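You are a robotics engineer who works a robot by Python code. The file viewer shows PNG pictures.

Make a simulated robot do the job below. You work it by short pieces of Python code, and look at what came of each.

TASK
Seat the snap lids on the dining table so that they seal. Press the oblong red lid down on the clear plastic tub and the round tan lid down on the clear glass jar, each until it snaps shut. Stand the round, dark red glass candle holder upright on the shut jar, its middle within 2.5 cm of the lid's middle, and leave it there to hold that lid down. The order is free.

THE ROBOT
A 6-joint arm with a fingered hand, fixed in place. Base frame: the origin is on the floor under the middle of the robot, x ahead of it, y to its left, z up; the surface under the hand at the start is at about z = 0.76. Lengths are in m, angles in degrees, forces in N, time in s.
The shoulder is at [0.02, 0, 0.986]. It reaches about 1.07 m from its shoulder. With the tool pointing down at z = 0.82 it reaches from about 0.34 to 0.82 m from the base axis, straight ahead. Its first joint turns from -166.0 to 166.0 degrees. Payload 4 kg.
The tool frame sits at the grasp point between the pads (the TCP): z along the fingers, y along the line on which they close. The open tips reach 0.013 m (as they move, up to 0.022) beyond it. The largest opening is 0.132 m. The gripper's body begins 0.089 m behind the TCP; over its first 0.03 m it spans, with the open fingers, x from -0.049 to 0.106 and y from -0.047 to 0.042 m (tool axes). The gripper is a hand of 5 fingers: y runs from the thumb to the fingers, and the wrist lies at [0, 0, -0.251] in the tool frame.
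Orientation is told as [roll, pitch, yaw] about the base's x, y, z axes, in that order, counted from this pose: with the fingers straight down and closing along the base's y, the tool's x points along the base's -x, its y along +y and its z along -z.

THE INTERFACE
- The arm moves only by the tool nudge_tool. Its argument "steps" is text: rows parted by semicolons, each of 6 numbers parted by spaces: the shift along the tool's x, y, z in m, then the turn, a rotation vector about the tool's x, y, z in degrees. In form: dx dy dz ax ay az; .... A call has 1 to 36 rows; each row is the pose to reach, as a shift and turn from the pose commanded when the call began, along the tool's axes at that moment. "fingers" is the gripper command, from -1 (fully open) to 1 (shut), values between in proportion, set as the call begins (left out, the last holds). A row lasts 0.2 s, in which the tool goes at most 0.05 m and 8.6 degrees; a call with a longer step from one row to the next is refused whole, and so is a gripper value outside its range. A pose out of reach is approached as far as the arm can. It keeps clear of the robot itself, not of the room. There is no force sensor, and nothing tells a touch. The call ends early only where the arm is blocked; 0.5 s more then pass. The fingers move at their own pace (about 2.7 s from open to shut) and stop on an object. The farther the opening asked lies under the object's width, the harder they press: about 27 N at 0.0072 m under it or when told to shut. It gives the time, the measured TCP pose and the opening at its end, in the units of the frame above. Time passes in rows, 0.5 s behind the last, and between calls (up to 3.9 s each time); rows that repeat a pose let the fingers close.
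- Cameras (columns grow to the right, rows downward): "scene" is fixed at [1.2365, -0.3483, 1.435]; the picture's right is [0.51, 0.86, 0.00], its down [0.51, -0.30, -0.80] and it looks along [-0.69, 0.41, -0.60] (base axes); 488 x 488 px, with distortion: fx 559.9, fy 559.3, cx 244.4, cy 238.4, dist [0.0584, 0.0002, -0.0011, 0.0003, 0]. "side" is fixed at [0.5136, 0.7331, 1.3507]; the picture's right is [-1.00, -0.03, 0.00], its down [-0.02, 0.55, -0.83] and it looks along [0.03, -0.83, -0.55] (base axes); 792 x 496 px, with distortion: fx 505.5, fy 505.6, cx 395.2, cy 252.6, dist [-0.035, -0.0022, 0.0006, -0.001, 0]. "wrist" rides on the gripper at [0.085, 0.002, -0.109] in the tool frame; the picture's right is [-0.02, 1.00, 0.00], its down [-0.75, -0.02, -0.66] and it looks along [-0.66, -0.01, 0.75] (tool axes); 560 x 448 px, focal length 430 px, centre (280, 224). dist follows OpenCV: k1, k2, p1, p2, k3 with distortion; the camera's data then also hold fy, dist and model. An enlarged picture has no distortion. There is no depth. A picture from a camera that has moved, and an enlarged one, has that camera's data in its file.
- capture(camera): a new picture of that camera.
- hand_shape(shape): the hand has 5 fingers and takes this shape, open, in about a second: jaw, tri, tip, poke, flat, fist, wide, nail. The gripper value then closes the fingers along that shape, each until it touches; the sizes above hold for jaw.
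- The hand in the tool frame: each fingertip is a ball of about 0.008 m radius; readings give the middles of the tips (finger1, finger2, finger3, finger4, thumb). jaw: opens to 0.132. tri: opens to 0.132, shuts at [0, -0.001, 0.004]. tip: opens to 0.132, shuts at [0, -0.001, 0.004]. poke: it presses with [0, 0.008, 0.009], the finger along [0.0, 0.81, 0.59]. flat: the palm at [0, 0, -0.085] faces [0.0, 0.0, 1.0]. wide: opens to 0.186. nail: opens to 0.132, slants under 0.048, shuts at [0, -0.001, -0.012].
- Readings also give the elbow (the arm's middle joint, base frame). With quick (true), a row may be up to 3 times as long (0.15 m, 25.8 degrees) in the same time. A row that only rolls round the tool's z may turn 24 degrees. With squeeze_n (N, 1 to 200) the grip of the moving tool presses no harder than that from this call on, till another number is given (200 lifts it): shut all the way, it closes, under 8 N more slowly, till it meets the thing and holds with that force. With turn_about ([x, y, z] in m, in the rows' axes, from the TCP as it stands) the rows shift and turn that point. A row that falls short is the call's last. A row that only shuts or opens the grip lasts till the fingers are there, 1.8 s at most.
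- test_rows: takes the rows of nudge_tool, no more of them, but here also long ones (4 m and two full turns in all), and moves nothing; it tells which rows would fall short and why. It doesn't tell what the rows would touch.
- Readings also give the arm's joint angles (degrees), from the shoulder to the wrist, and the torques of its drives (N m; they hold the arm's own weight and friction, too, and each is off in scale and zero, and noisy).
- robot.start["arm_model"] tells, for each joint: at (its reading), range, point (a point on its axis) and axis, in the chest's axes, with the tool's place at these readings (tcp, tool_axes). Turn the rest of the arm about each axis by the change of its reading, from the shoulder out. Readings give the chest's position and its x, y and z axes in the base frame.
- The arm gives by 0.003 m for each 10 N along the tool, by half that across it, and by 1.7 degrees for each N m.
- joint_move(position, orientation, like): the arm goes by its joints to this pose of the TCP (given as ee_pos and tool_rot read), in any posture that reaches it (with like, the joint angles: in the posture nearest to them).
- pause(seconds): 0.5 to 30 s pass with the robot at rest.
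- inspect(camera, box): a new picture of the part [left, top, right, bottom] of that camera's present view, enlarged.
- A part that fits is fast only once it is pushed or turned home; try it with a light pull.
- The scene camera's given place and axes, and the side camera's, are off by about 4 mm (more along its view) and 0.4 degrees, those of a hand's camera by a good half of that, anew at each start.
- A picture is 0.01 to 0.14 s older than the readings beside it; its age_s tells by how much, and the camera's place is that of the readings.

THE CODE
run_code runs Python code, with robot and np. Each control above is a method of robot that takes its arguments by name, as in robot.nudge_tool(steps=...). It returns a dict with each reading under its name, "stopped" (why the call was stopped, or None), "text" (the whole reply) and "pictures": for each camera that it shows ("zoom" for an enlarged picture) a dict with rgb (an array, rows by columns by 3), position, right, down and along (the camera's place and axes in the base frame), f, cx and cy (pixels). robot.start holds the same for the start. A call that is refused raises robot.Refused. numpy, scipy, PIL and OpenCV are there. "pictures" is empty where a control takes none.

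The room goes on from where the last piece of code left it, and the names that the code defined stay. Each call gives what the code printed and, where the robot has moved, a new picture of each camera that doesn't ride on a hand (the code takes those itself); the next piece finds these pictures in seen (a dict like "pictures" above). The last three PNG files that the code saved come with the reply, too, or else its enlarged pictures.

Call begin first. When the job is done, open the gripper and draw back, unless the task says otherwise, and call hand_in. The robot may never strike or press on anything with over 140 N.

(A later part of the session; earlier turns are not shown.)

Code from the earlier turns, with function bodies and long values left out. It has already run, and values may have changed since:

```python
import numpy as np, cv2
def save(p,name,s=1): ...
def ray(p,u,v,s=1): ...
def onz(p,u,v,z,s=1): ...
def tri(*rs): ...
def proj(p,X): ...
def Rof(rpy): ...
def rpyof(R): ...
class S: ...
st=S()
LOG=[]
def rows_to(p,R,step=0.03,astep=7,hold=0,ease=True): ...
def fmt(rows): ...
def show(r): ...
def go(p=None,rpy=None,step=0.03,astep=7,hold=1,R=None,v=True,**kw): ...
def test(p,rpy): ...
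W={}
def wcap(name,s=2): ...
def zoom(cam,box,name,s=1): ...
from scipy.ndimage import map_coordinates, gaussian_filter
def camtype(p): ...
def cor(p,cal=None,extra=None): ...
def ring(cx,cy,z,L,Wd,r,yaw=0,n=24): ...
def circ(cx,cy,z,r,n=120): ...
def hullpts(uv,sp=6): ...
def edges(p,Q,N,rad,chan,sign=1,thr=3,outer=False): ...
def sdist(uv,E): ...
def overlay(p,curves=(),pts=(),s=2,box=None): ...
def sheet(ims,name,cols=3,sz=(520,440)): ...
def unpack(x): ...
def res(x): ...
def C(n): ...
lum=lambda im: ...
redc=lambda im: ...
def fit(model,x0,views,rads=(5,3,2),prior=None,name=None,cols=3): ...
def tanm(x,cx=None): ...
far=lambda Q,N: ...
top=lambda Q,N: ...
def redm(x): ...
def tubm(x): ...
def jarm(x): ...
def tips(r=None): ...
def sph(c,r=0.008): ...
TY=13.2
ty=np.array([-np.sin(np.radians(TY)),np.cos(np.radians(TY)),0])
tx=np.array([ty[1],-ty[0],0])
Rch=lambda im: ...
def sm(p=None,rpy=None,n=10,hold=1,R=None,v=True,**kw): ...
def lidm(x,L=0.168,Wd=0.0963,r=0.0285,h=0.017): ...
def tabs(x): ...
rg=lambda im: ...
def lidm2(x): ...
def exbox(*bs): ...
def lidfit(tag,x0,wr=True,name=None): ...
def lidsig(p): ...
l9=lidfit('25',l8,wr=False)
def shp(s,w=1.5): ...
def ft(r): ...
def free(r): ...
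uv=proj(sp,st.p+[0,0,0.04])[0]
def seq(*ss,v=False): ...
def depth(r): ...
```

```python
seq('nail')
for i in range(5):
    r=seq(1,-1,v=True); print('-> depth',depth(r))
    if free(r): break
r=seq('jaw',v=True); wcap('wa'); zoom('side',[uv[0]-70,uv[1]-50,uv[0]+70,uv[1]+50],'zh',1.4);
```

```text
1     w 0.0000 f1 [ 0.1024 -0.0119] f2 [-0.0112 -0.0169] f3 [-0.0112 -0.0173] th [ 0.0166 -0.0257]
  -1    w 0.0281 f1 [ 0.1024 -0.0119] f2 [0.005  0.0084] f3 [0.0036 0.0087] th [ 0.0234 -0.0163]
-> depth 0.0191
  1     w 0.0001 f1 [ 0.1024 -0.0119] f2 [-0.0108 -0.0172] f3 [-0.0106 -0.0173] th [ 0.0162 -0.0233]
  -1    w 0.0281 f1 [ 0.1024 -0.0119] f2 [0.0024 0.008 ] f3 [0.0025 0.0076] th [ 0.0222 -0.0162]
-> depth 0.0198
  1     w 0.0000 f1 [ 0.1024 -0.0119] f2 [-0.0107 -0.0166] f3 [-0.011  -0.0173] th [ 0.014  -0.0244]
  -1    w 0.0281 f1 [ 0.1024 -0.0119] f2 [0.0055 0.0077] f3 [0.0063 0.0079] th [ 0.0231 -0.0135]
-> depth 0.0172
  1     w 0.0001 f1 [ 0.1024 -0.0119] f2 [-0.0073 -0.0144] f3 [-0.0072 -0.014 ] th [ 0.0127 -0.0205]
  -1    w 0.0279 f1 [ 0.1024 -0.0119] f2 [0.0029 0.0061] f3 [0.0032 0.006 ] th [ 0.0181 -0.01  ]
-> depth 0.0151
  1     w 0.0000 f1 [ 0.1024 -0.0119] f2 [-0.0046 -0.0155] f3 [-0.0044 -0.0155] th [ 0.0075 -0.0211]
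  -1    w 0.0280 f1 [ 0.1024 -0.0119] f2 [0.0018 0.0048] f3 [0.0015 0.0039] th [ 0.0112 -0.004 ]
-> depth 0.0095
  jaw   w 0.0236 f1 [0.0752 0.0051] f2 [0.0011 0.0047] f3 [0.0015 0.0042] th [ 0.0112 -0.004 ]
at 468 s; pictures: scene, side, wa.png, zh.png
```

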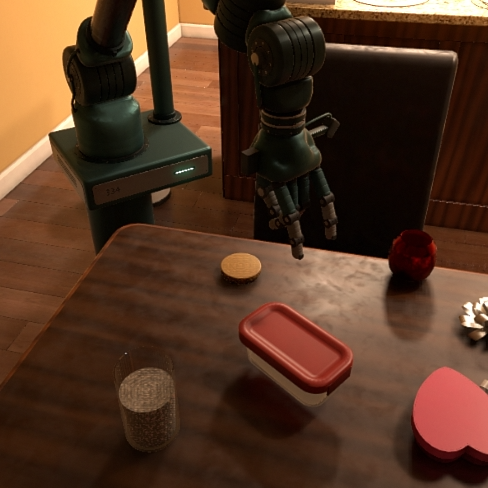

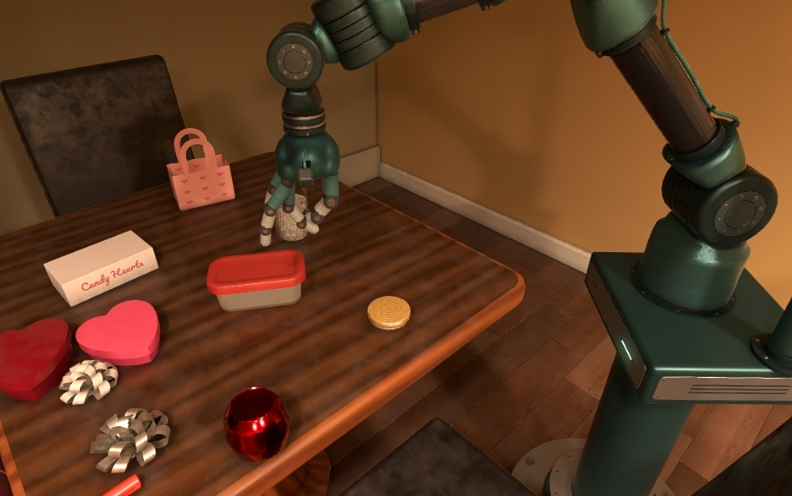

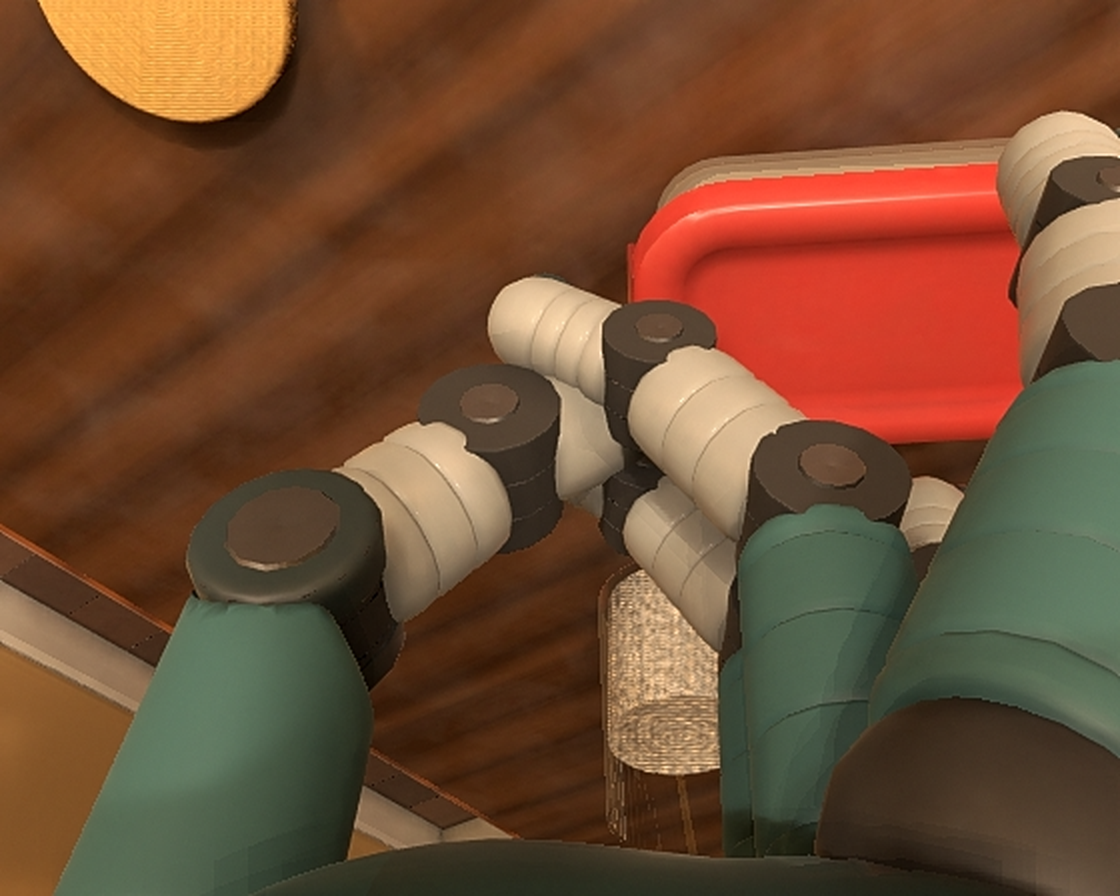

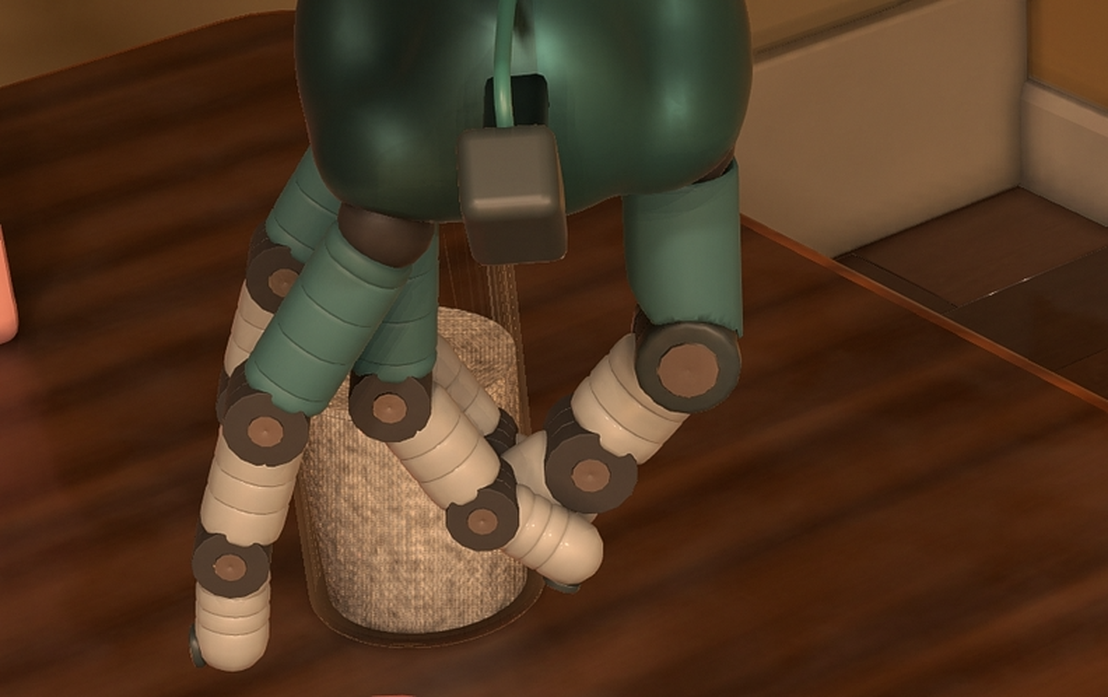

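```python
r=robot.pause(seconds=2); print(ft(r))
if not free(r):
    seq('nail')
    for i in range(5):
        r=seq(1,-1,v=True); print('-> depth',depth(r))
        if free(r): break
r=seq('jaw',v=True); r=robot.pause(seconds=1); print(r['fingertips'],r['width'])
```

```text
w 0.0234 f1 [0.0745 0.0049] f2 [0.0011 0.0047] f3 [0.0015 0.0042] th [ 0.0106 -0.0029]
  1     w 0.0002 f1 [ 0.1024 -0.0119] f2 [-0.0003 -0.0142] f3 [ 0.0002 -0.0134] th [ 0.0038 -0.018 ]
  -1    w 0.1321 f1 [ 0.1024 -0.0119] f2 [0.074  0.0056] f3 [0.0739 0.0055] th [-0.0761  0.0032]
-> depth -0.15
  jaw   w 0.1321 f1 [0.0746 0.0047] f2 [0.074  0.0056] f3 [0.0739 0.0055] th [-0.0761  0.0032]
[[0.0354, 0.0732, 0.0053], [0.0117, 0.074, 0.0056], [-0.012, 0.0739, 0.0055], [-0.0349, 0.0701, 0.0094], [-0.0003, -0.0761, 0.0032]] 0.1321
at 482 s; pictures: scene, side
```

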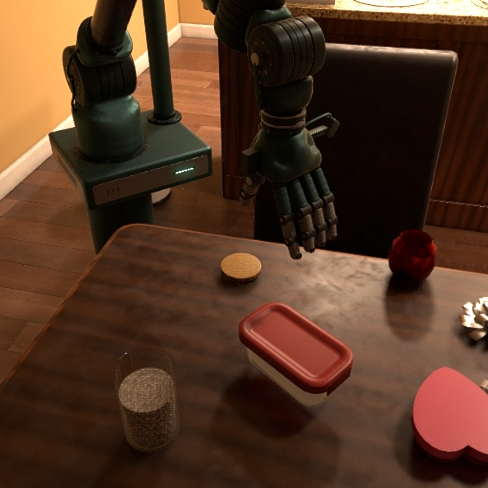

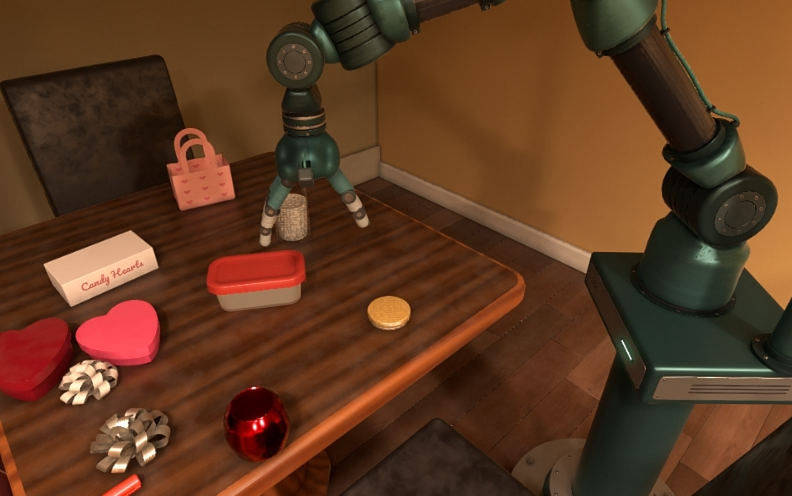

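```python
r=sm([0.74,0.0,0.90],[0,0,TY],n=22,fingers=0.62); print(r['fingertips'])
PC=np.array([0.7838,-0.0004,0])-0.004*ty
r=sm(PC+[0,0,0.846],n=10,hold=2); print(r['fingertips'])
tq0=np.mean([robot.pause(seconds=0.5)['joint torques'] for i in range(3)],0); print(tq0)
zoom('side',[190,215,322,320],'za',1.3); zoom('scene',[228,275,368,415],'zc',1.8);
```

```text
t 486.6 pos [0.7402, -0.0011, 0.901] rot [0.0, 0.2, 13.3] w 0.0261 stop None | err mm [ 0.2 -1.1  1. ] 
  q [0.0, 49.9, 0.0, 62.0, 0.0, 68.3, -103.4] tq [0.07, -32.7, 0.73, -9.74, 0.04, 0.09, 0.03]
[[0.0354, 0.0207, 0.0055], [0.0114, 0.0198, 0.0048], [-0.0122, 0.0194, 0.0057], [-0.0349, 0.0196, 0.0052], [0.0003, -0.0227, 0.0025]]
t 489.0 pos [0.7843, -0.0036, 0.8465] rot [0.0, 0.2, 13.3] w 0.0261 stop None | err mm [-0.4  0.7  0.5] 
  q [0.3, 60.2, 0.0, 49.0, 0.0, 71.0, -103.7] tq [0.19, -36.63, 0.88, -9.05, 0.04, -0.02, 0.04]
[[0.0354, 0.0207, 0.0055], [0.0114, 0.0198, 0.0048], [-0.0122, 0.0194, 0.0057], [-0.0349, 0.0196, 0.0052], [0.0003, -0.0227, 0.0025]]
[  0.1067 -36.16     0.96    -9.5533   0.0667   0.03     0.0233]
at 491 s; pictures: scene, side, za.png, zc.png
```

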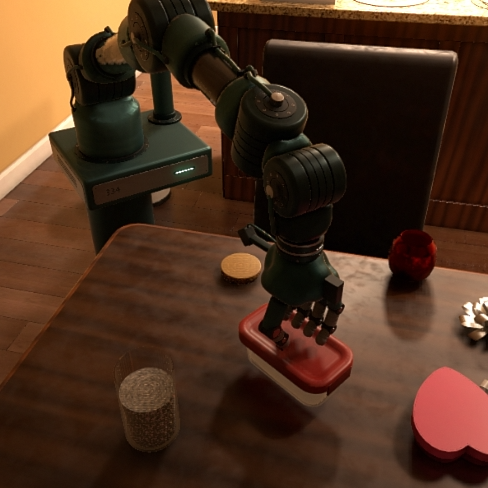

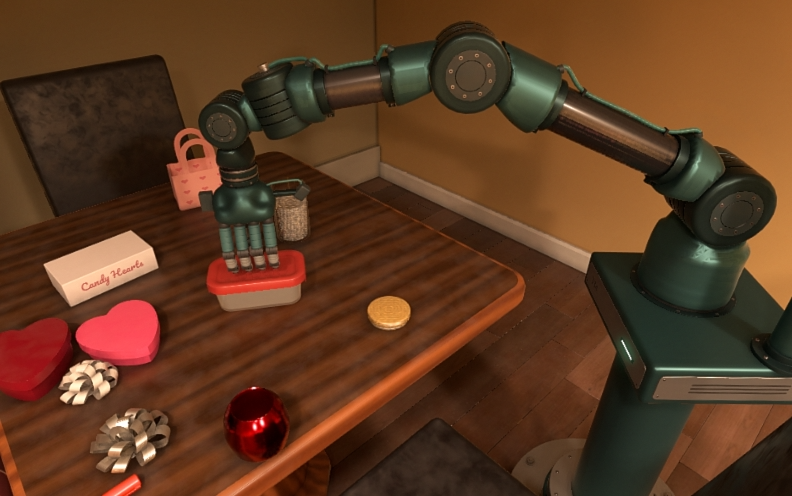

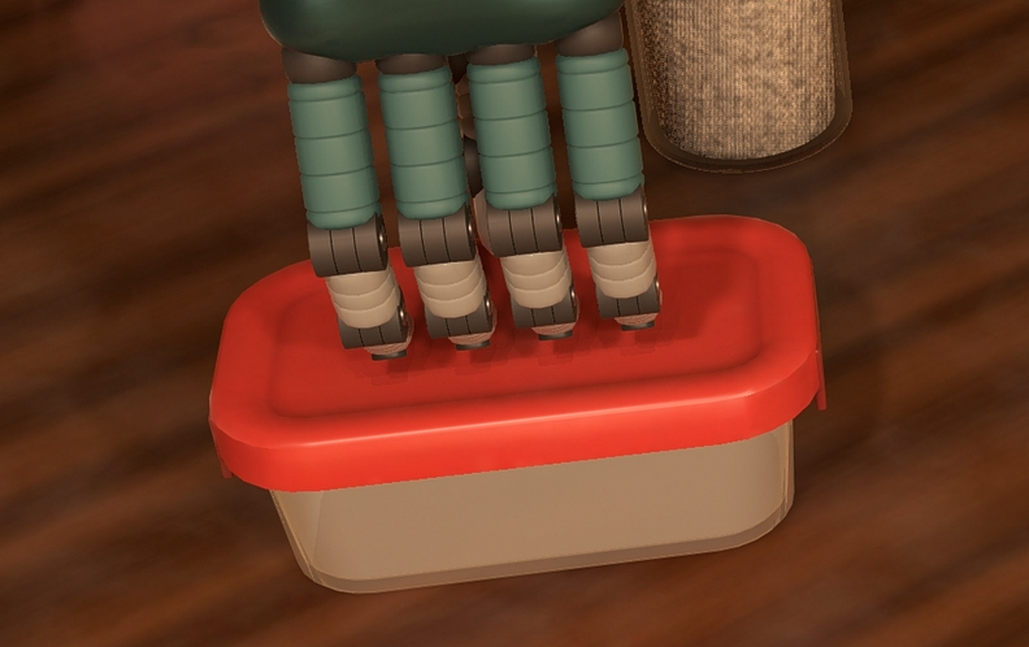

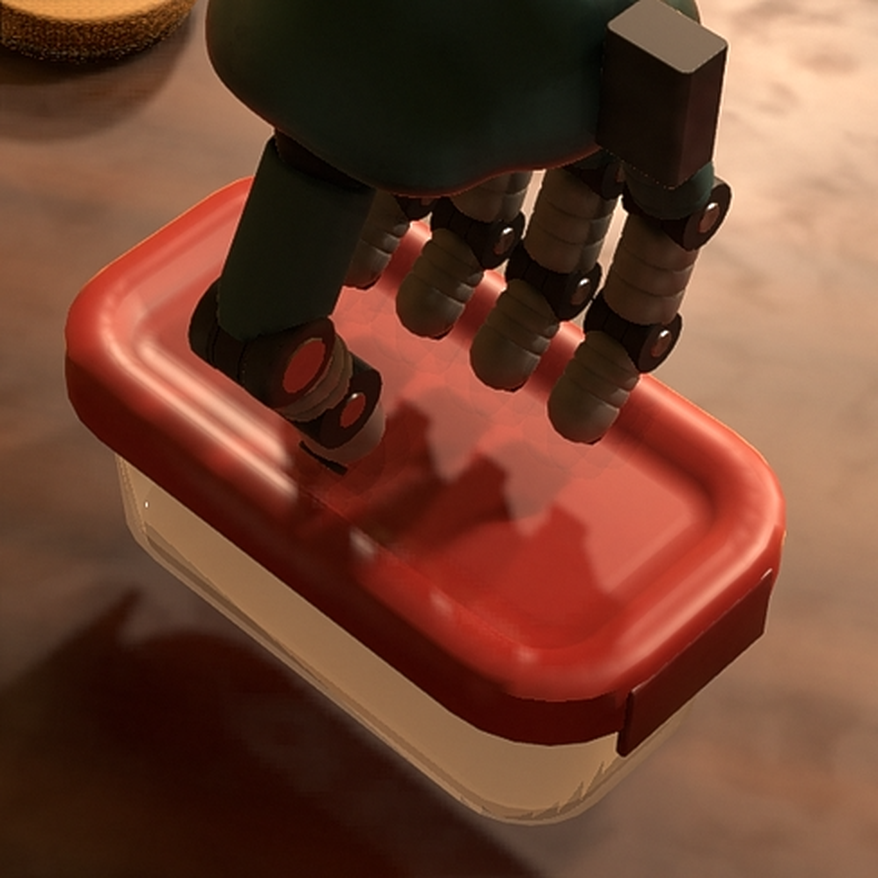

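```python
def skirt(p):
    g=gaussian_filter(p['rgb'][...,1].astype(float),1.0); out=[]
    for u,v in((250,376),(400,362),(560,341)):
        prof=g[v-8:v+22,u-4:u+5].mean(1); d=np.gradient(prof); i=int(np.argmax(d)); w=np.clip(d[max(i-2,0):i+3],0,None); out.append(v-8+(np.arange(max(i-2,0),max(i-2,0)+len(w))*w).sum()/w.sum())
    return np.array(out)
sk0=skirt(W['za25']); print(sk0,skirt(W['za']))
def pressrow(dz,arm):
    r=sm(st.p+[0,0,-dz],n=2,hold=1,v=False); F=(r['joint torques'][1]-tq0[1])/arm
    return r,F
for i in range(12):
    r,F=pressrow(0.0025,0.765); p=zoom('side',[190,215,322,320],'za',1.3)
    print('cmd %.4f z %.4f F %.1f'%(st.p[2],r['ee_pos'][2],F),'drop mm',np.round((skirt(p)-sk0)/2.9,2),r['tool_rot'],ft(r))
    f=np.array(r['fingertips'])
    if F>38 or f[1,1]-f[4,1]<0.02: break
zoom('scene',[228,275,368,415],'zc',1.8);
```

```text
[376.9116 359.2481 340.2764] [376.9109 359.249  340.28  ]
cmd 0.8435 z 0.8430 F 0.2 drop mm [-0.01  0.01  0.01] [0.0, 0.2, 13.3] w 0.0261 f1 [0.0207 0.0055] f2 [0.0198 0.0048] f3 [0.0194 0.0057] th [-0.0227  0.0025]
cmd 0.8410 z 0.8408 F -0.5 drop mm [-0.    0.01  0.  ] [0.0, 0.2, 13.3] w 0.0261 f1 [0.0207 0.0055] f2 [0.0198 0.0048] f3 [0.0194 0.0057] th [-0.0227  0.0025]
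cmd 0.8385 z 0.8400 F -0.4 drop mm [-0. -0.  0.] [0.0, 0.2, 13.3] w 0.0261 f1 [0.0207 0.0055] f2 [0.0198 0.0048] f3 [0.0194 0.0057] th [-0.0227  0.0025]
cmd 0.8360 z 0.8383 F 3.2 drop mm [-0.02  0.    0.  ] [0.0, 0.1, 13.3] w 0.0262 f1 [0.0207 0.0055] f2 [0.0198 0.0048] f3 [0.0194 0.0057] th [-0.0227  0.0025]
cmd 0.8335 z 0.8382 F 7.6 drop mm [-0.   -0.    0.01] [-0.1, 0.0, 13.4] w 0.0266 f1 [0.0207 0.0055] f2 [0.0198 0.0048] f3 [0.0194 0.0057] th [-0.0227  0.0025]
cmd 0.8310 z 0.8384 F 13.2 drop mm [0.06 0.15 0.15] [-0.3, 0.0, 13.2] w 0.0249 f1 [0.0207 0.0055] f2 [0.0198 0.0048] f3 [0.0194 0.0057] th [-0.0218  0.0033]
cmd 0.8285 z 0.8383 F 17.1 drop mm [0.03 0.02 0.01] [-0.2, -0.1, 13.2] w 0.0254 f1 [0.0207 0.0055] f2 [0.0198 0.0048] f3 [0.0194 0.0057] th [-0.0218  0.0033]
cmd 0.8260 z 0.8382 F 23.6 drop mm [0.02 0.02 0.  ] [-0.3, 0.0, 13.2] w 0.0253 f1 [0.0207 0.0055] f2 [0.0198 0.0048] f3 [0.0194 0.0057] th [-0.0218  0.0033]
cmd 0.8235 z 0.8382 F 26.9 drop mm [0.05 0.15 0.14] [-0.3, -0.1, 13.2] w 0.0254 f1 [0.0207 0.0055] f2 [0.0198 0.0048] f3 [0.0194 0.0057] th [-0.0218  0.0033]
cmd 0.8210 z 0.8385 F 31.9 drop mm [0.04 0.15 0.  ] [-0.2, -0.2, 13.3] w 0.0239 f1 [0.0207 0.0055] f2 [0.0198 0.0048] f3 [0.0194 0.0057] th [-0.0218  0.0033]
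cmd 0.8185 z 0.8384 F 35.3 drop mm [0.05 0.16 0.14] [-0.3, 0.0, 13.2] w 0.0247 f1 [0.0207 0.0055] f2 [0.0208 0.0054] f3 [0.022  0.0051] th [-0.0218  0.0033]
cmd 0.8160 z 0.8380 F 39.0 drop mm [0.06 0.17 0.15] [-0.1, -0.3, 13.3] w 0.0264 f1 [0.0207 0.0055] f2 [0.0195 0.0051] f3 [0.0205 0.0056] th [-0.0228  0.0031]
at 500 s; pictures: scene, side, za.png, zc.png
```

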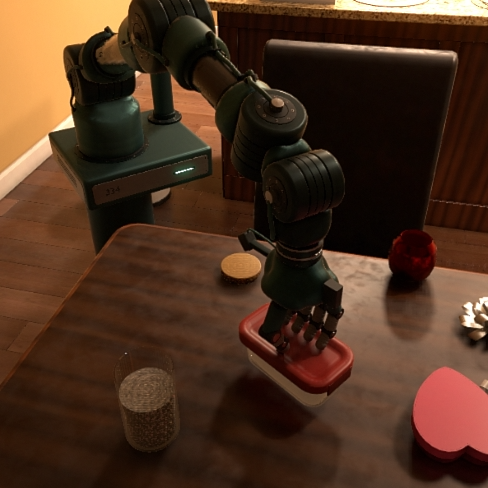

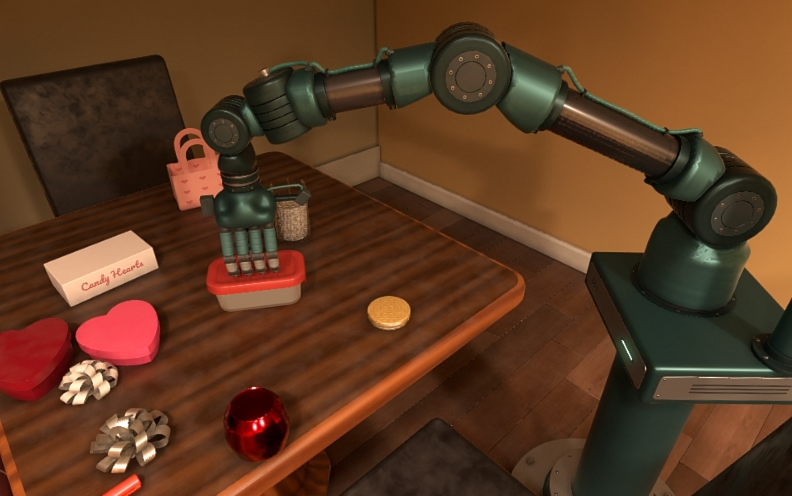

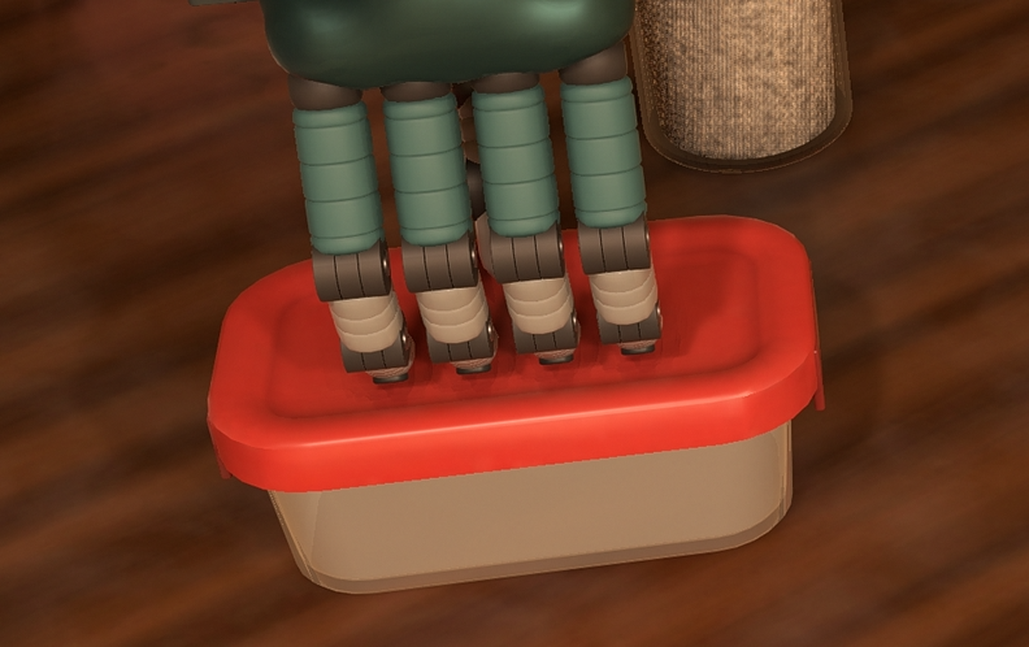

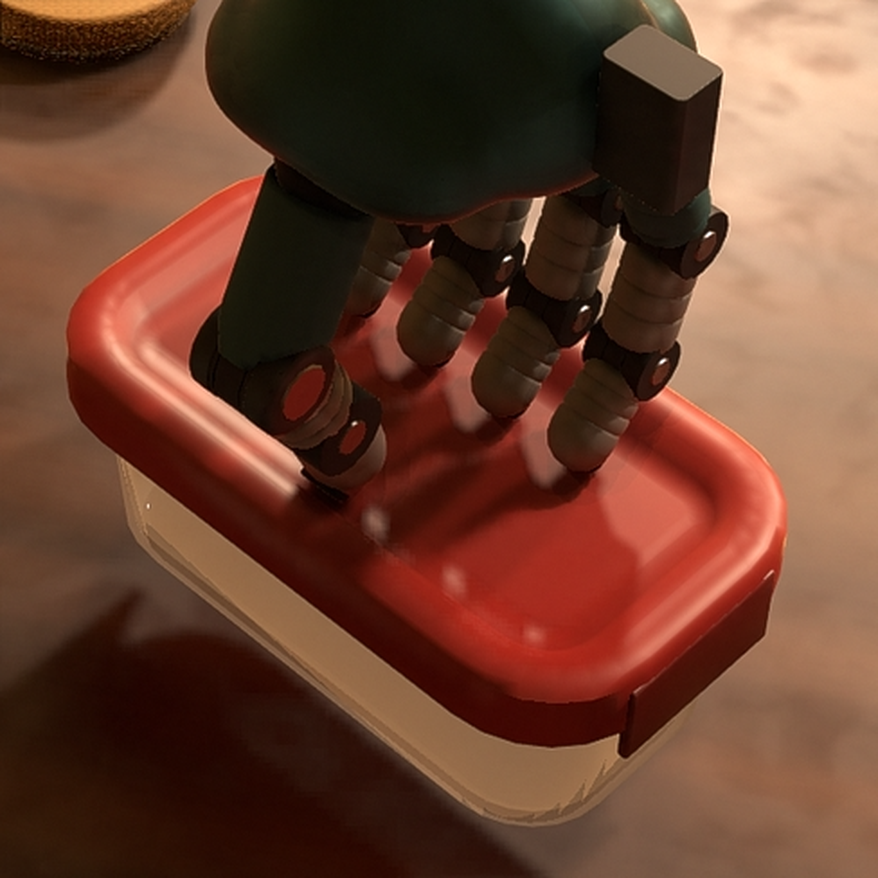

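```python
for p_,R_,r in LOG[-13:]:
    t=np.array(r['joint torques'])-tq0
    e=np.array(r['elbow']); ee=np.array(r['ee_pos'])
    # planar: tau2=Fz*(x-0.02)-Fx*(z-0.986); tau4=Fz*(x-ex)-Fx*(z-ez); tau6=-Fx*(z-zw)
    A=np.array([[ee[0]-0.02,-(ee[2]-0.013-0.986)],[ee[0]-e[0],-(ee[2]-0.013-e[2])],[0,0.264]])
    F=np.linalg.lstsq(A,t[[1,3,5]],rcond=None)[0]
    print(round(p_[2],4),ee,t.round(2),'Fz,Fx',F.round(1),r['joint angles'])
```

```text
0.846 [ 0.7843 -0.0036  0.8465] [ 0.08 -0.47 -0.08  0.5  -0.03 -0.05  0.02] Fz,Fx [-0.6  1.1] [0.3, 60.2, 0.0, 49.0, 0.0, 71.0, -103.7]
0.8435 [ 0.7848 -0.0041  0.843 ] [ 0.08  0.12 -0.49  0.34  0.06  0.02  0.08] Fz,Fx [0.1 0.5] [0.3, 60.3, 0.0, 49.2, 0.0, 70.7, -103.7]
0.841 [ 0.7841 -0.0049  0.8408] [-0.26 -0.36 -0.23  0.12  0.01 -0.04  0.03] Fz,Fx [-0.5  0.4] [0.3, 60.4, 0.0, 49.4, 0.0, 70.5, -103.7]
0.8385 [ 0.7844 -0.003   0.84  ] [ 0.52 -0.29 -0.66  0.38  0.04 -0.02  0.02] Fz,Fx [-0.4  0.8] [0.3, 60.5, 0.0, 49.4, 0.0, 70.3, -103.7]
0.836 [ 0.7846 -0.0044  0.8383] [-0.56  2.45 -0.28  1.74  0.1  -0.16  0.03] Fz,Fx [3.2 0.8] [0.3, 60.5, 0.0, 49.6, 0.1, 70.0, -103.8]
0.8335 [ 0.7848 -0.0044  0.8382] [-0.15  5.83  0.38  2.14  0.   -0.42 -0.05] Fz,Fx [ 8.  -1.7] [0.3, 60.5, 0.0, 49.6, 0.2, 69.9, -103.8]
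0.831 [ 0.785  -0.0044  0.8384] [-1.71 10.11  0.02  4.5  -0.34 -0.61  0.01] Fz,Fx [13.6 -1.4] [0.2, 60.5, 0.0, 49.7, 0.8, 69.7, -104.1]
0.8285 [ 0.7849 -0.0045  0.8383] [-1.23 13.09  0.05  5.97 -0.18 -0.2   0.03] Fz,Fx [17.3 -0.4] [0.2, 60.4, 0.0, 49.9, 0.5, 69.5, -103.9]
0.826 [ 0.7851 -0.0045  0.8382] [-0.15 18.05 -0.14  6.76 -0.23 -1.08  0.06] Fz,Fx [24.5 -4.7] [0.2, 60.6, 0.0, 49.6, 0.7, 69.8, -104.1]
0.8235 [ 0.785  -0.0044  0.8382] [-0.69 20.55 -0.16  8.85 -0.3  -0.85  0.06] Fz,Fx [27.5 -2.6] [0.2, 60.5, 0.0, 49.7, 0.7, 69.7, -104.1]
0.821 [ 0.7851 -0.0045  0.8385] [-1.26 24.38  0.48 10.46  0.01 -1.33 -0.06] Fz,Fx [32.9 -3.9] [0.3, 60.4, 0.0, 49.9, 0.3, 69.4, -103.8]
0.8185 [ 0.7851 -0.0045  0.8384] [-1.45 27.01  0.17 12.08 -0.28 -1.22  0.04] Fz,Fx [36.2 -2.8] [0.1, 60.6, 0.0, 49.6, 0.9, 69.7, -104.2]
0.816 [ 0.785  -0.0041  0.838 ] [-0.49 29.83 -0.14 13.11 -0.29 -1.45 -0.  ] Fz,Fx [40.  -3.7] [0.3, 60.3, 0.0, 50.2, 0.1, 69.1, -103.6]
at 500 s; pictures: none, as the robot has not moved
```

```python
for i in range(6):
    r,F=pressrow(0.0022,0.765); p=zoom('side',[190,215,322,320],'za',1.3); d=(skirt(p)-sk0)/2.9
    print('cmd %.4f z %.4f F %.1f'%(st.p[2],r['ee_pos'][2],F),'drop mm',np.round(d,2),r['tool_rot'],ft(r))
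    f=np.array(r['fingertips'])
    if F>60 or f[1,1]-f[4,1]<0.02 or d.min()>1: break
zoom('scene',[228,275,368,415],'zc',1.8);
```

```text
cmd 0.8138 z 0.8383 F 45.3 drop mm [0.05 0.15 0.15] [0.0, -0.2, 13.2] w 0.0249 f1 [0.0207 0.0055] f2 [0.0195 0.0051] f3 [0.0205 0.0056] th [-0.0228  0.0031]
cmd 0.8116 z 0.8382 F 49.4 drop mm [0.05 0.17 0.15] [-0.1, -0.2, 13.3] w 0.0253 f1 [0.0207 0.0055] f2 [0.0195 0.0051] f3 [0.0215 0.0051] th [-0.0228  0.0031]
cmd 0.8094 z 0.8384 F 52.5 drop mm [0.06 0.15 0.16] [-0.4, 0.0, 13.1] w 0.0238 f1 [0.0199 0.0052] f2 [0.0209 0.0042] f3 [0.0215 0.0051] th [-0.0221  0.0028]
cmd 0.8072 z 0.8381 F 57.5 drop mm [0.06 0.15 0.15] [-0.3, -0.2, 13.2] w 0.0254 f1 [0.0199 0.0054] f2 [0.0207 0.0052] f3 [0.0215 0.0051] th [-0.0227  0.0027]
cmd 0.8050 z 0.8380 F 60.0 drop mm [0.05 0.17 0.16] [-0.2, -0.2, 13.3] w 0.0256 f1 [0.0199 0.0054] f2 [0.0207 0.0052] f3 [0.0215 0.0051] th [-0.0227  0.0027]
at 505 s; pictures: scene, side, za.png, zc.png
```

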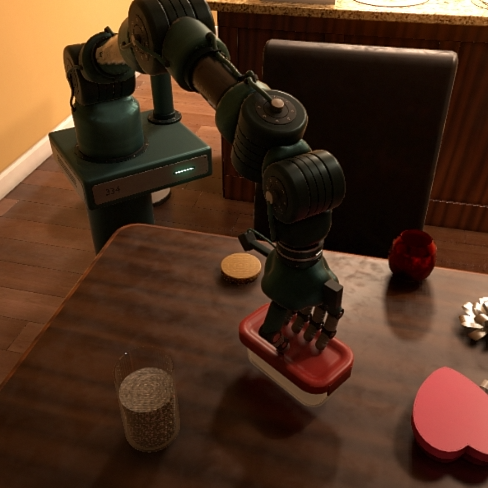

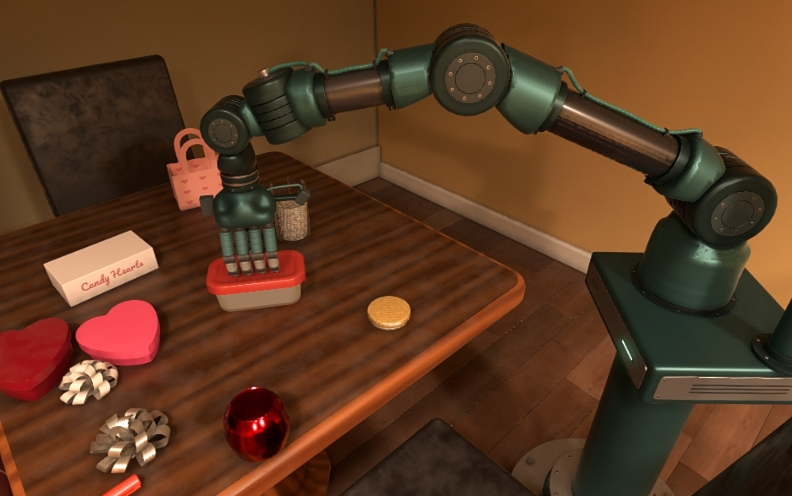

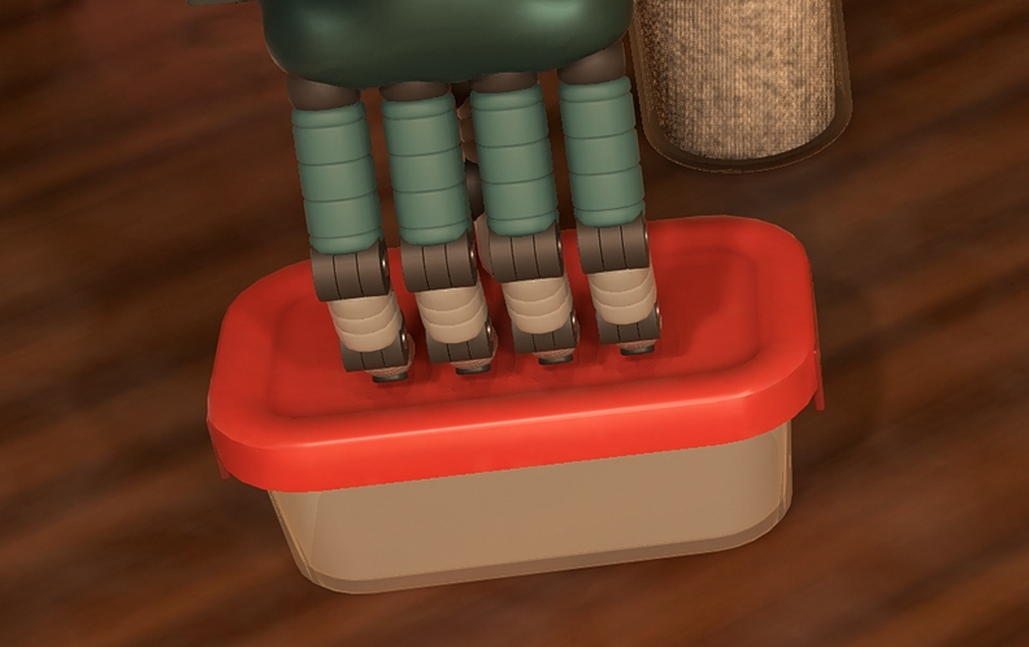

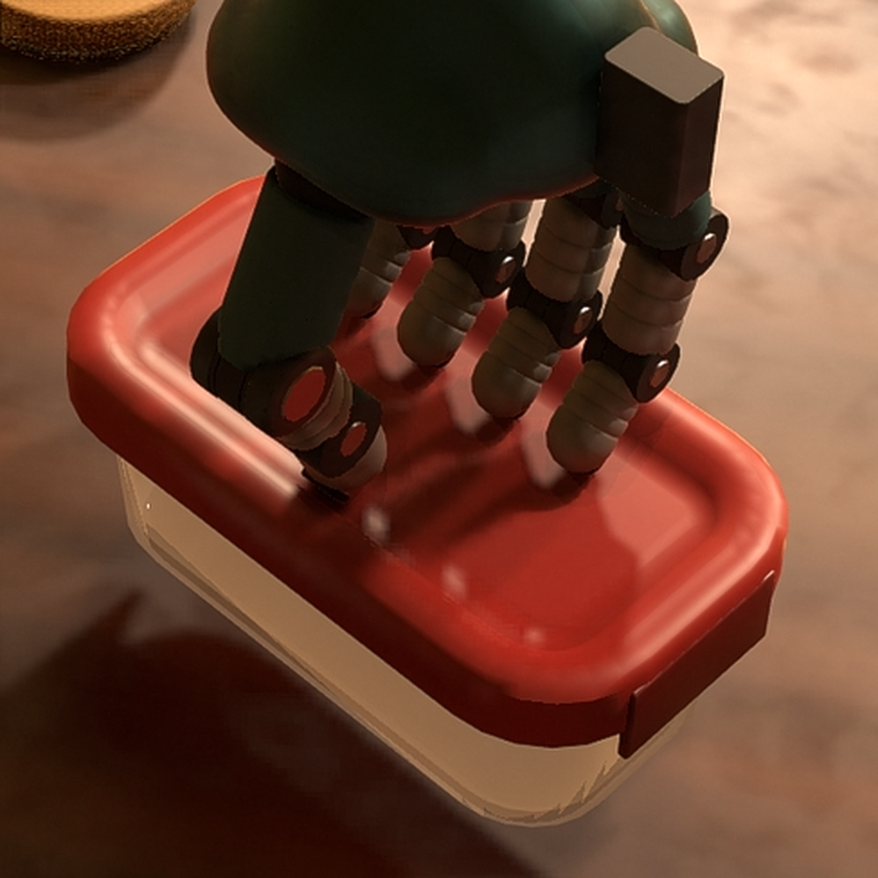

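```python
r=sm([st.p[0],st.p[1],0.84],n=8,hold=0)
r=sm([st.p[0],st.p[1],0.875],n=5,hold=0)
r=sm(n=1,hold=10,fingers=-0.8); print(r['fingertips'])
la=lidfit('26',l9,wr=False)
pg=np.array([la[0]-0.0005,la[1],0.8190])+0.0035*ty
r=sm(pg+[0,0,0.03],n=5,hold=1)
r=sm(pg,n=8,hold=2)
r=sm(n=1,hold=14,fingers=1,squeeze_n=7); print(r['fingertips'])
zoom('side',[190,215,322,320],'zp0',1.3)
assert r['width']>0.087
r=sm(pg+[0,0,0.006],n=6,hold=3); print(r['fingertips'])
zoom('side',[190,215,322,320],'zp1',1.3); zoom('scene',[228,275,368,415],'zc',1.8);
```

```text
t 506.9 pos [0.7845, -0.0044, 0.8389] rot [0.0, 0.1, 13.3] w 0.0252 stop None | err mm [-0.2 -0.1 -1.1] 
  q [0.3, 60.4, 0.0, 49.7, 0.0, 70.1, -103.6] tq [0.2, -35.67, 0.58, -9.28, -0.01, -0.05, 0.07]
t 508.4 pos [0.7845, -0.0039, 0.8744] rot [0.0, 0.0, 13.3] w 0.0253 stop None | err mm [-0.2  0.4 -0.6] 
  q [0.3, 58.8, 0.0, 47.3, 0.0, 73.9, -103.6] tq [0.16, -36.26, 0.48, -9.69, 0.06, 0.1, -0.03]
t 512.5 pos [0.7844, -0.004, 0.874] rot [0.0, 0.0, 13.3] w 0.119 stop None | err mm [-0.3  0.3 -1. ] 
  q [0.3, 58.9, 0.0, 47.3, 0.0, 73.9, -103.6] tq [0.32, -36.24, 1.06, -9.74, 0.03, 0.0, 0.05]
[[0.0349, 0.068, 0.0051], [0.0119, 0.0676, 0.0059], [-0.0129, 0.067, 0.0057], [-0.0354, 0.0665, 0.0049], [-0.0005, -0.0699, 0.0018]]
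fit [ 0.7844 -0.0002  0.8273  0.2461  0.0906 13.0469  0.1702  0.0981  0.03
  0.0165] {'za26': (215, 0.25), 'zc26': (190, 0.23)}
t 514.0 pos [0.782, 0.003, 0.8483] rot [0.0, 0.0, 13.3] w 0.119 stop None | err mm [-1.1 -0.2 -0.7] 
  q [-0.3, 59.6, 0.0, 49.8, 0.0, 70.6, -103.0] tq [0.09, -36.06, 1.25, -9.28, 0.0, -0.06, 0.07]
t 516.1 pos [0.7824, 0.0043, 0.8179] rot [0.0, 0.0, 13.3] w 0.119 stop None | err mm [-0.7  1.1 -1.1] 
  q [-0.3, 61.2, 0.0, 51.4, 0.0, 67.4, -103.0] tq [0.33, -36.47, 0.88, -9.47, 0.06, 0.03, 0.07]
t 520.5 pos [0.7825, 0.0043, 0.8178] rot [0.0, 0.0, 13.3] w 0.0876 stop None | err mm [-0.6  1.1 -1.2] 
  q [-0.3, 61.1, 0.0, 51.5, -0.1, 67.4, -102.9] tq [0.07, -37.23, 0.89, -9.91, 0.08, 0.04, 0.0]
[[0.0353, 0.0517, 0.0049], [0.012, 0.0501, 0.0057], [-0.0117, 0.0498, 0.0049], [-0.0353, 0.0505, 0.0046], [-0.0001, -0.0606, 0.0025]]
t 522.4 pos [0.7828, 0.0032, 0.8243] rot [0.0, 0.0, 13.3] w 0.0875 stop None | err mm [-0.3 -0.  -0.7] 
  q [-0.2, 60.8, 0.0, 51.3, 0.0, 68.0, -103.0] tq [-0.4, -36.79, 0.68, -9.99, 0.06, -0.02, 0.09]
[[0.0353, 0.0517, 0.0049], [0.012, 0.0501, 0.0057], [-0.0117, 0.0498, 0.0049], [-0.0353, 0.0505, 0.0046], [-0.0001, -0.0616, 0.0024]]
at 522 s; pictures: scene, side, zp0.png, zp1.png, zc.png
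```

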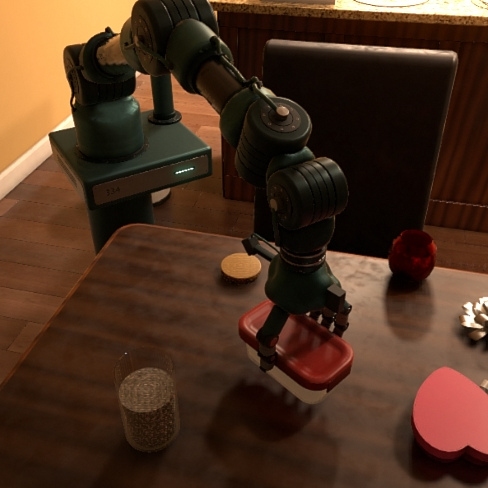

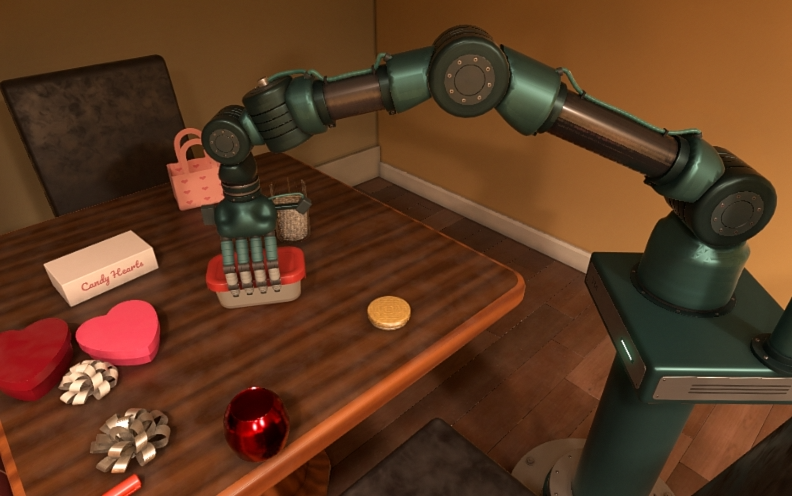

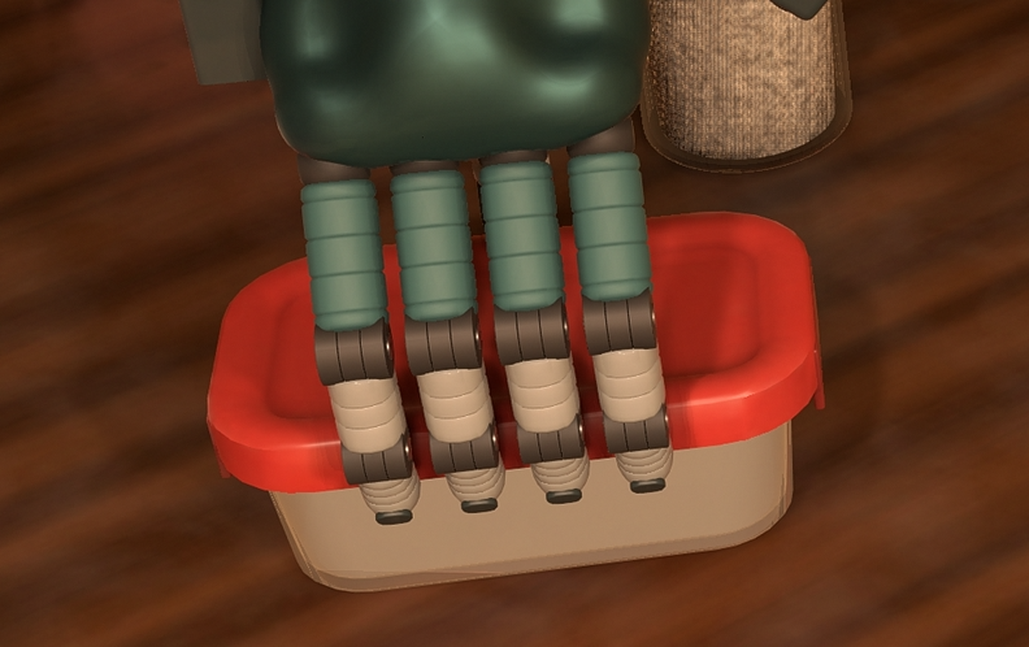

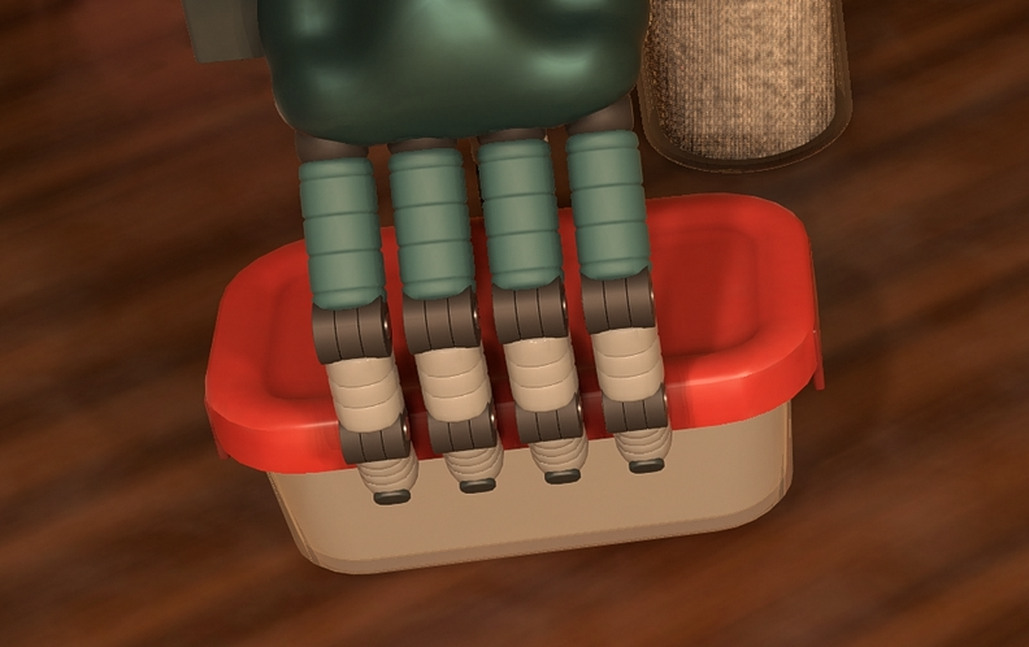

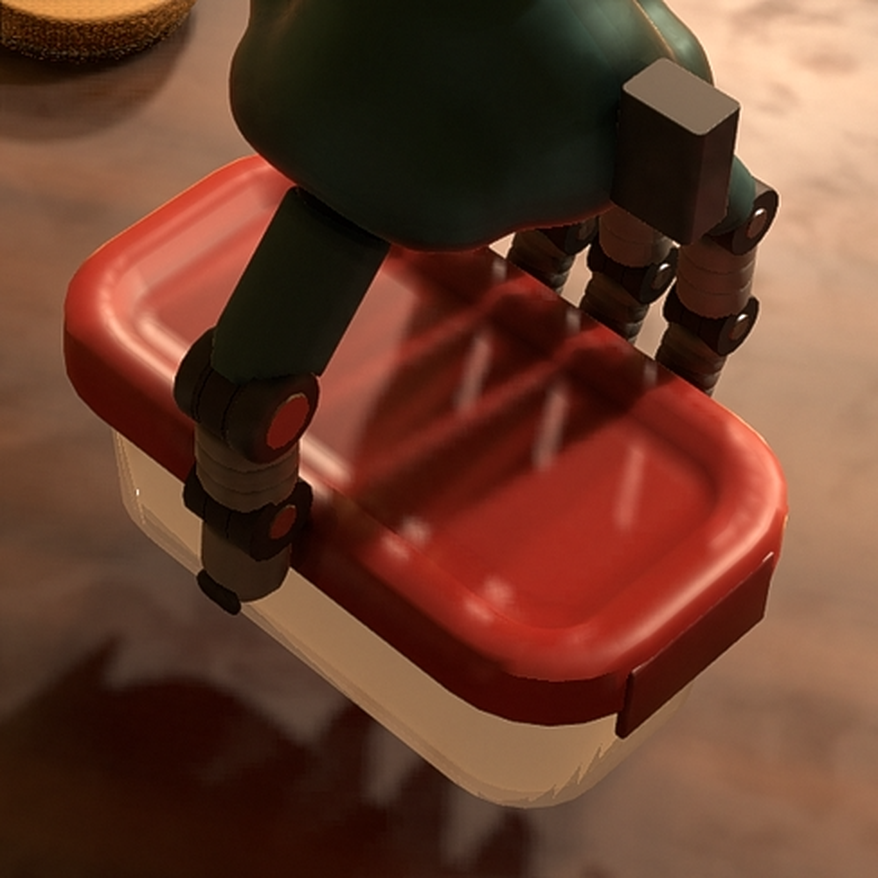

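```python
r=sm(pg+[0,0,-0.0005],n=6,hold=2)
r=sm(n=1,hold=5,fingers=-0.9)
r=sm(st.p+[0,0,0.06],n=8,hold=0)
r=sm(n=1,hold=10,fingers=0.62,squeeze_n=200,v=False)
la=lidfit('27',la,wr=False)
LC=np.array([la[0],la[1],0])
def press_at(pxy,z0,Fmax,zmin,dz=0.004,chk=None):
    global tq0
    sm([pxy[0],pxy[1],z0],n=8,hold=2,v=False)
    tq0=np.mean([robot.pause(seconds=0.5)['joint torques'] for i in range(2)],0)
    arm=np.hypot(pxy[0],pxy[1])-0.02
    while st.p[2]-dz>=zmin-1e-6:
        r,F=pressrow(dz,arm); f=np.array(r['fingertips'])
        print('cmd %.4f'%st.p[2],r['ee_pos'],'F %.1f'%F,r['tool_rot'],ft(r),chk() if chk else '')
        if F>Fmax or f[1,1]-f[4,1]<0.015: break
    robot.pause(seconds=0.5)
    sm([pxy[0],pxy[1],z0],n=8,hold=0,v=False)
for sgn in (1,-1):
    c=LC+sgn*0.027*tx-0.004*ty
    sm(c+[0,0,0.86],n=6,hold=0,v=False)
    press_at(c,0.845,40,0.812)
sm([0.68,-0.02,0.92],n=12)
la=lidfit('28',la,wr=False)
```

```text
t 524.1 pos [0.7827, 0.0041, 0.8181] rot [0.0, 0.0, 13.3] w 0.0875 stop None | err mm [-0.4  0.9 -0.4] 
  q [-0.3, 61.1, 0.0, 51.5, 0.0, 67.4, -103.0] tq [0.06, -37.28, 0.58, -9.9, 0.0, 0.02, 0.04]
t 526.9 pos [0.7827, 0.0041, 0.8185] rot [0.0, 0.0, 13.3] w 0.1261 stop None | err mm [-0.4  0.9  0. ] 
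  q [-0.3, 61.1, 0.0, 51.5, 0.0, 67.4, -103.0] tq [-0.17, -36.43, 1.06, -9.34, 0.05, 0.05, 0.01]
t 528.8 pos [0.7831, 0.0036, 0.8777] rot [0.0, 0.0, 13.3] w 0.1261 stop None | err mm [ 0.   0.4 -0.8] 
  q [-0.3, 58.4, 0.0, 47.6, 0.0, 74.0, -103.0] tq [0.26, -36.04, 0.65, -9.65, 0.12, 0.05, -0.03]
fit [ 0.7842 -0.0005  0.8273  0.283   0.0809 12.7627  0.1702  0.0981  0.03
  0.0165] {'za27': (233, 0.26), 'zc27': (196, 0.21)}
cmd 0.8410 [0.8109, 0.0023, 0.8406] F -0.2 [0.0, 0.0, 13.3] w 0.0248 f1 [0.0202 0.0053] f2 [0.0198 0.0049] f3 [0.0204 0.0047] th [-0.0232  0.0027] 
cmd 0.8370 [0.8117, 0.0021, 0.8388] F 1.9 [0.0, 0.0, 13.3] w 0.0247 f1 [0.0202 0.0053] f2 [0.0198 0.0049] f3 [0.0204 0.0047] th [-0.0232  0.0027] 
cmd 0.8330 [0.8111, 0.0017, 0.8369] F 9.5 [-0.2, 0.0, 13.3] w 0.0264 f1 [0.0202 0.0053] f2 [0.0198 0.0049] f3 [0.0204 0.0047] th [-0.0232  0.0027] 
cmd 0.8290 [0.8112, 0.0014, 0.8372] F 18.4 [-0.2, -0.1, 13.3] w 0.0241 f1 [0.0206 0.0049] f2 [0.0198 0.0049] f3 [0.0204 0.0047] th [-0.0232  0.0027] 
cmd 0.8250 [0.8113, 0.0014, 0.8372] F 24.2 [-0.2, -0.1, 13.3] w 0.0240 f1 [0.0206 0.0049] f2 [0.0198 0.0049] f3 [0.0204 0.0047] th [-0.0232  0.0027] 
cmd 0.8210 [0.8112, 0.0017, 0.8368] F 30.7 [-0.2, 0.0, 13.3] w 0.0262 f1 [0.0196 0.0046] f2 [0.0198 0.0049] f3 [0.0204 0.0047] th [-0.0232  0.0027] 
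cmd 0.8170 [0.8113, 0.0015, 0.8368] F 38.6 [-0.2, -0.1, 13.3] w 0.0261 f1 [0.0196 0.0046] f2 [0.0198 0.0049] f3 [0.0204 0.0047] th [-0.0232  0.0027] 
cmd 0.8130 [0.8119, -0.0, 0.8378] F 44.4 [-0.3, -0.3, 13.1] w 0.0253 f1 [0.0218 0.0045] f2 [0.0199 0.0043] f3 [0.0214 0.0046] th [-0.022   0.0032] 
cmd 0.8410 [0.7572, -0.0101, 0.8404] F -0.3 [0.0, 0.0, 13.2] w 0.0245 f1 [0.0218 0.0045] f2 [0.0199 0.0043] f3 [0.0214 0.0046] th [-0.023   0.0031] 
cmd 0.8370 [0.7582, -0.0106, 0.8373] F 3.2 [0.0, 0.0, 13.2] w 0.0248 f1 [0.0218 0.0045] f2 [0.0199 0.0043] f3 [0.0214 0.0046] th [-0.023   0.0031] 
cmd 0.8330 [0.7584, -0.0106, 0.8371] F 10.2 [-0.1, -0.1, 13.2] w 0.0257 f1 [0.0218 0.0045] f2 [0.0199 0.0043] f3 [0.0214 0.0046] th [-0.023   0.0031] 
cmd 0.8290 [0.7585, -0.0105, 0.8369] F 16.3 [-0.1, -0.1, 13.2] w 0.0259 f1 [0.0218 0.0045] f2 [0.0199 0.0043] f3 [0.0214 0.0046] th [-0.023   0.0031] 
cmd 0.8250 [0.758, -0.0106, 0.838] F 25.9 [-0.1, -0.2, 13.2] w 0.0263 f1 [0.0194 0.0054] f2 [0.0199 0.0043] f3 [0.0214 0.0046] th [-0.023   0.0031] 
cmd 0.8210 [0.758, -0.0104, 0.8381] F 32.4 [-0.1, -0.2, 13.2] w 0.0257 f1 [0.0194 0.0054] f2 [0.0205 0.0044] f3 [0.0199 0.0057] th [-0.023   0.0031] 
cmd 0.8170 [0.7581, -0.0104, 0.8382] F 41.2 [-0.1, -0.1, 13.2] w 0.0253 f1 [0.0194 0.0054] f2 [0.0205 0.0044] f3 [0.0199 0.0057] th [-0.023   0.0031] 
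t 562.9 pos [0.6797, -0.0191, 0.9216] rot [0.0, 0.0, 13.3] w 0.0249 stop None | err mm [-0.3  0.9  1.6] 
  q [1.7, 40.5, 0.0, 77.7, 0.0, 61.8, -105.0] tq [-0.43, -29.36, 1.03, -9.36, 0.24, 0.13, 0.1]
fit [ 0.7847 -0.0004  0.8274  0.0364  0.0663 12.7544  0.1702  0.0982  0.03
  0.0165] {'za28': (237, 0.26), 'zc28': (210, 0.24)}
at 563 s; pictures: scene, side, zc27.png, za28.png, zc28.png
```

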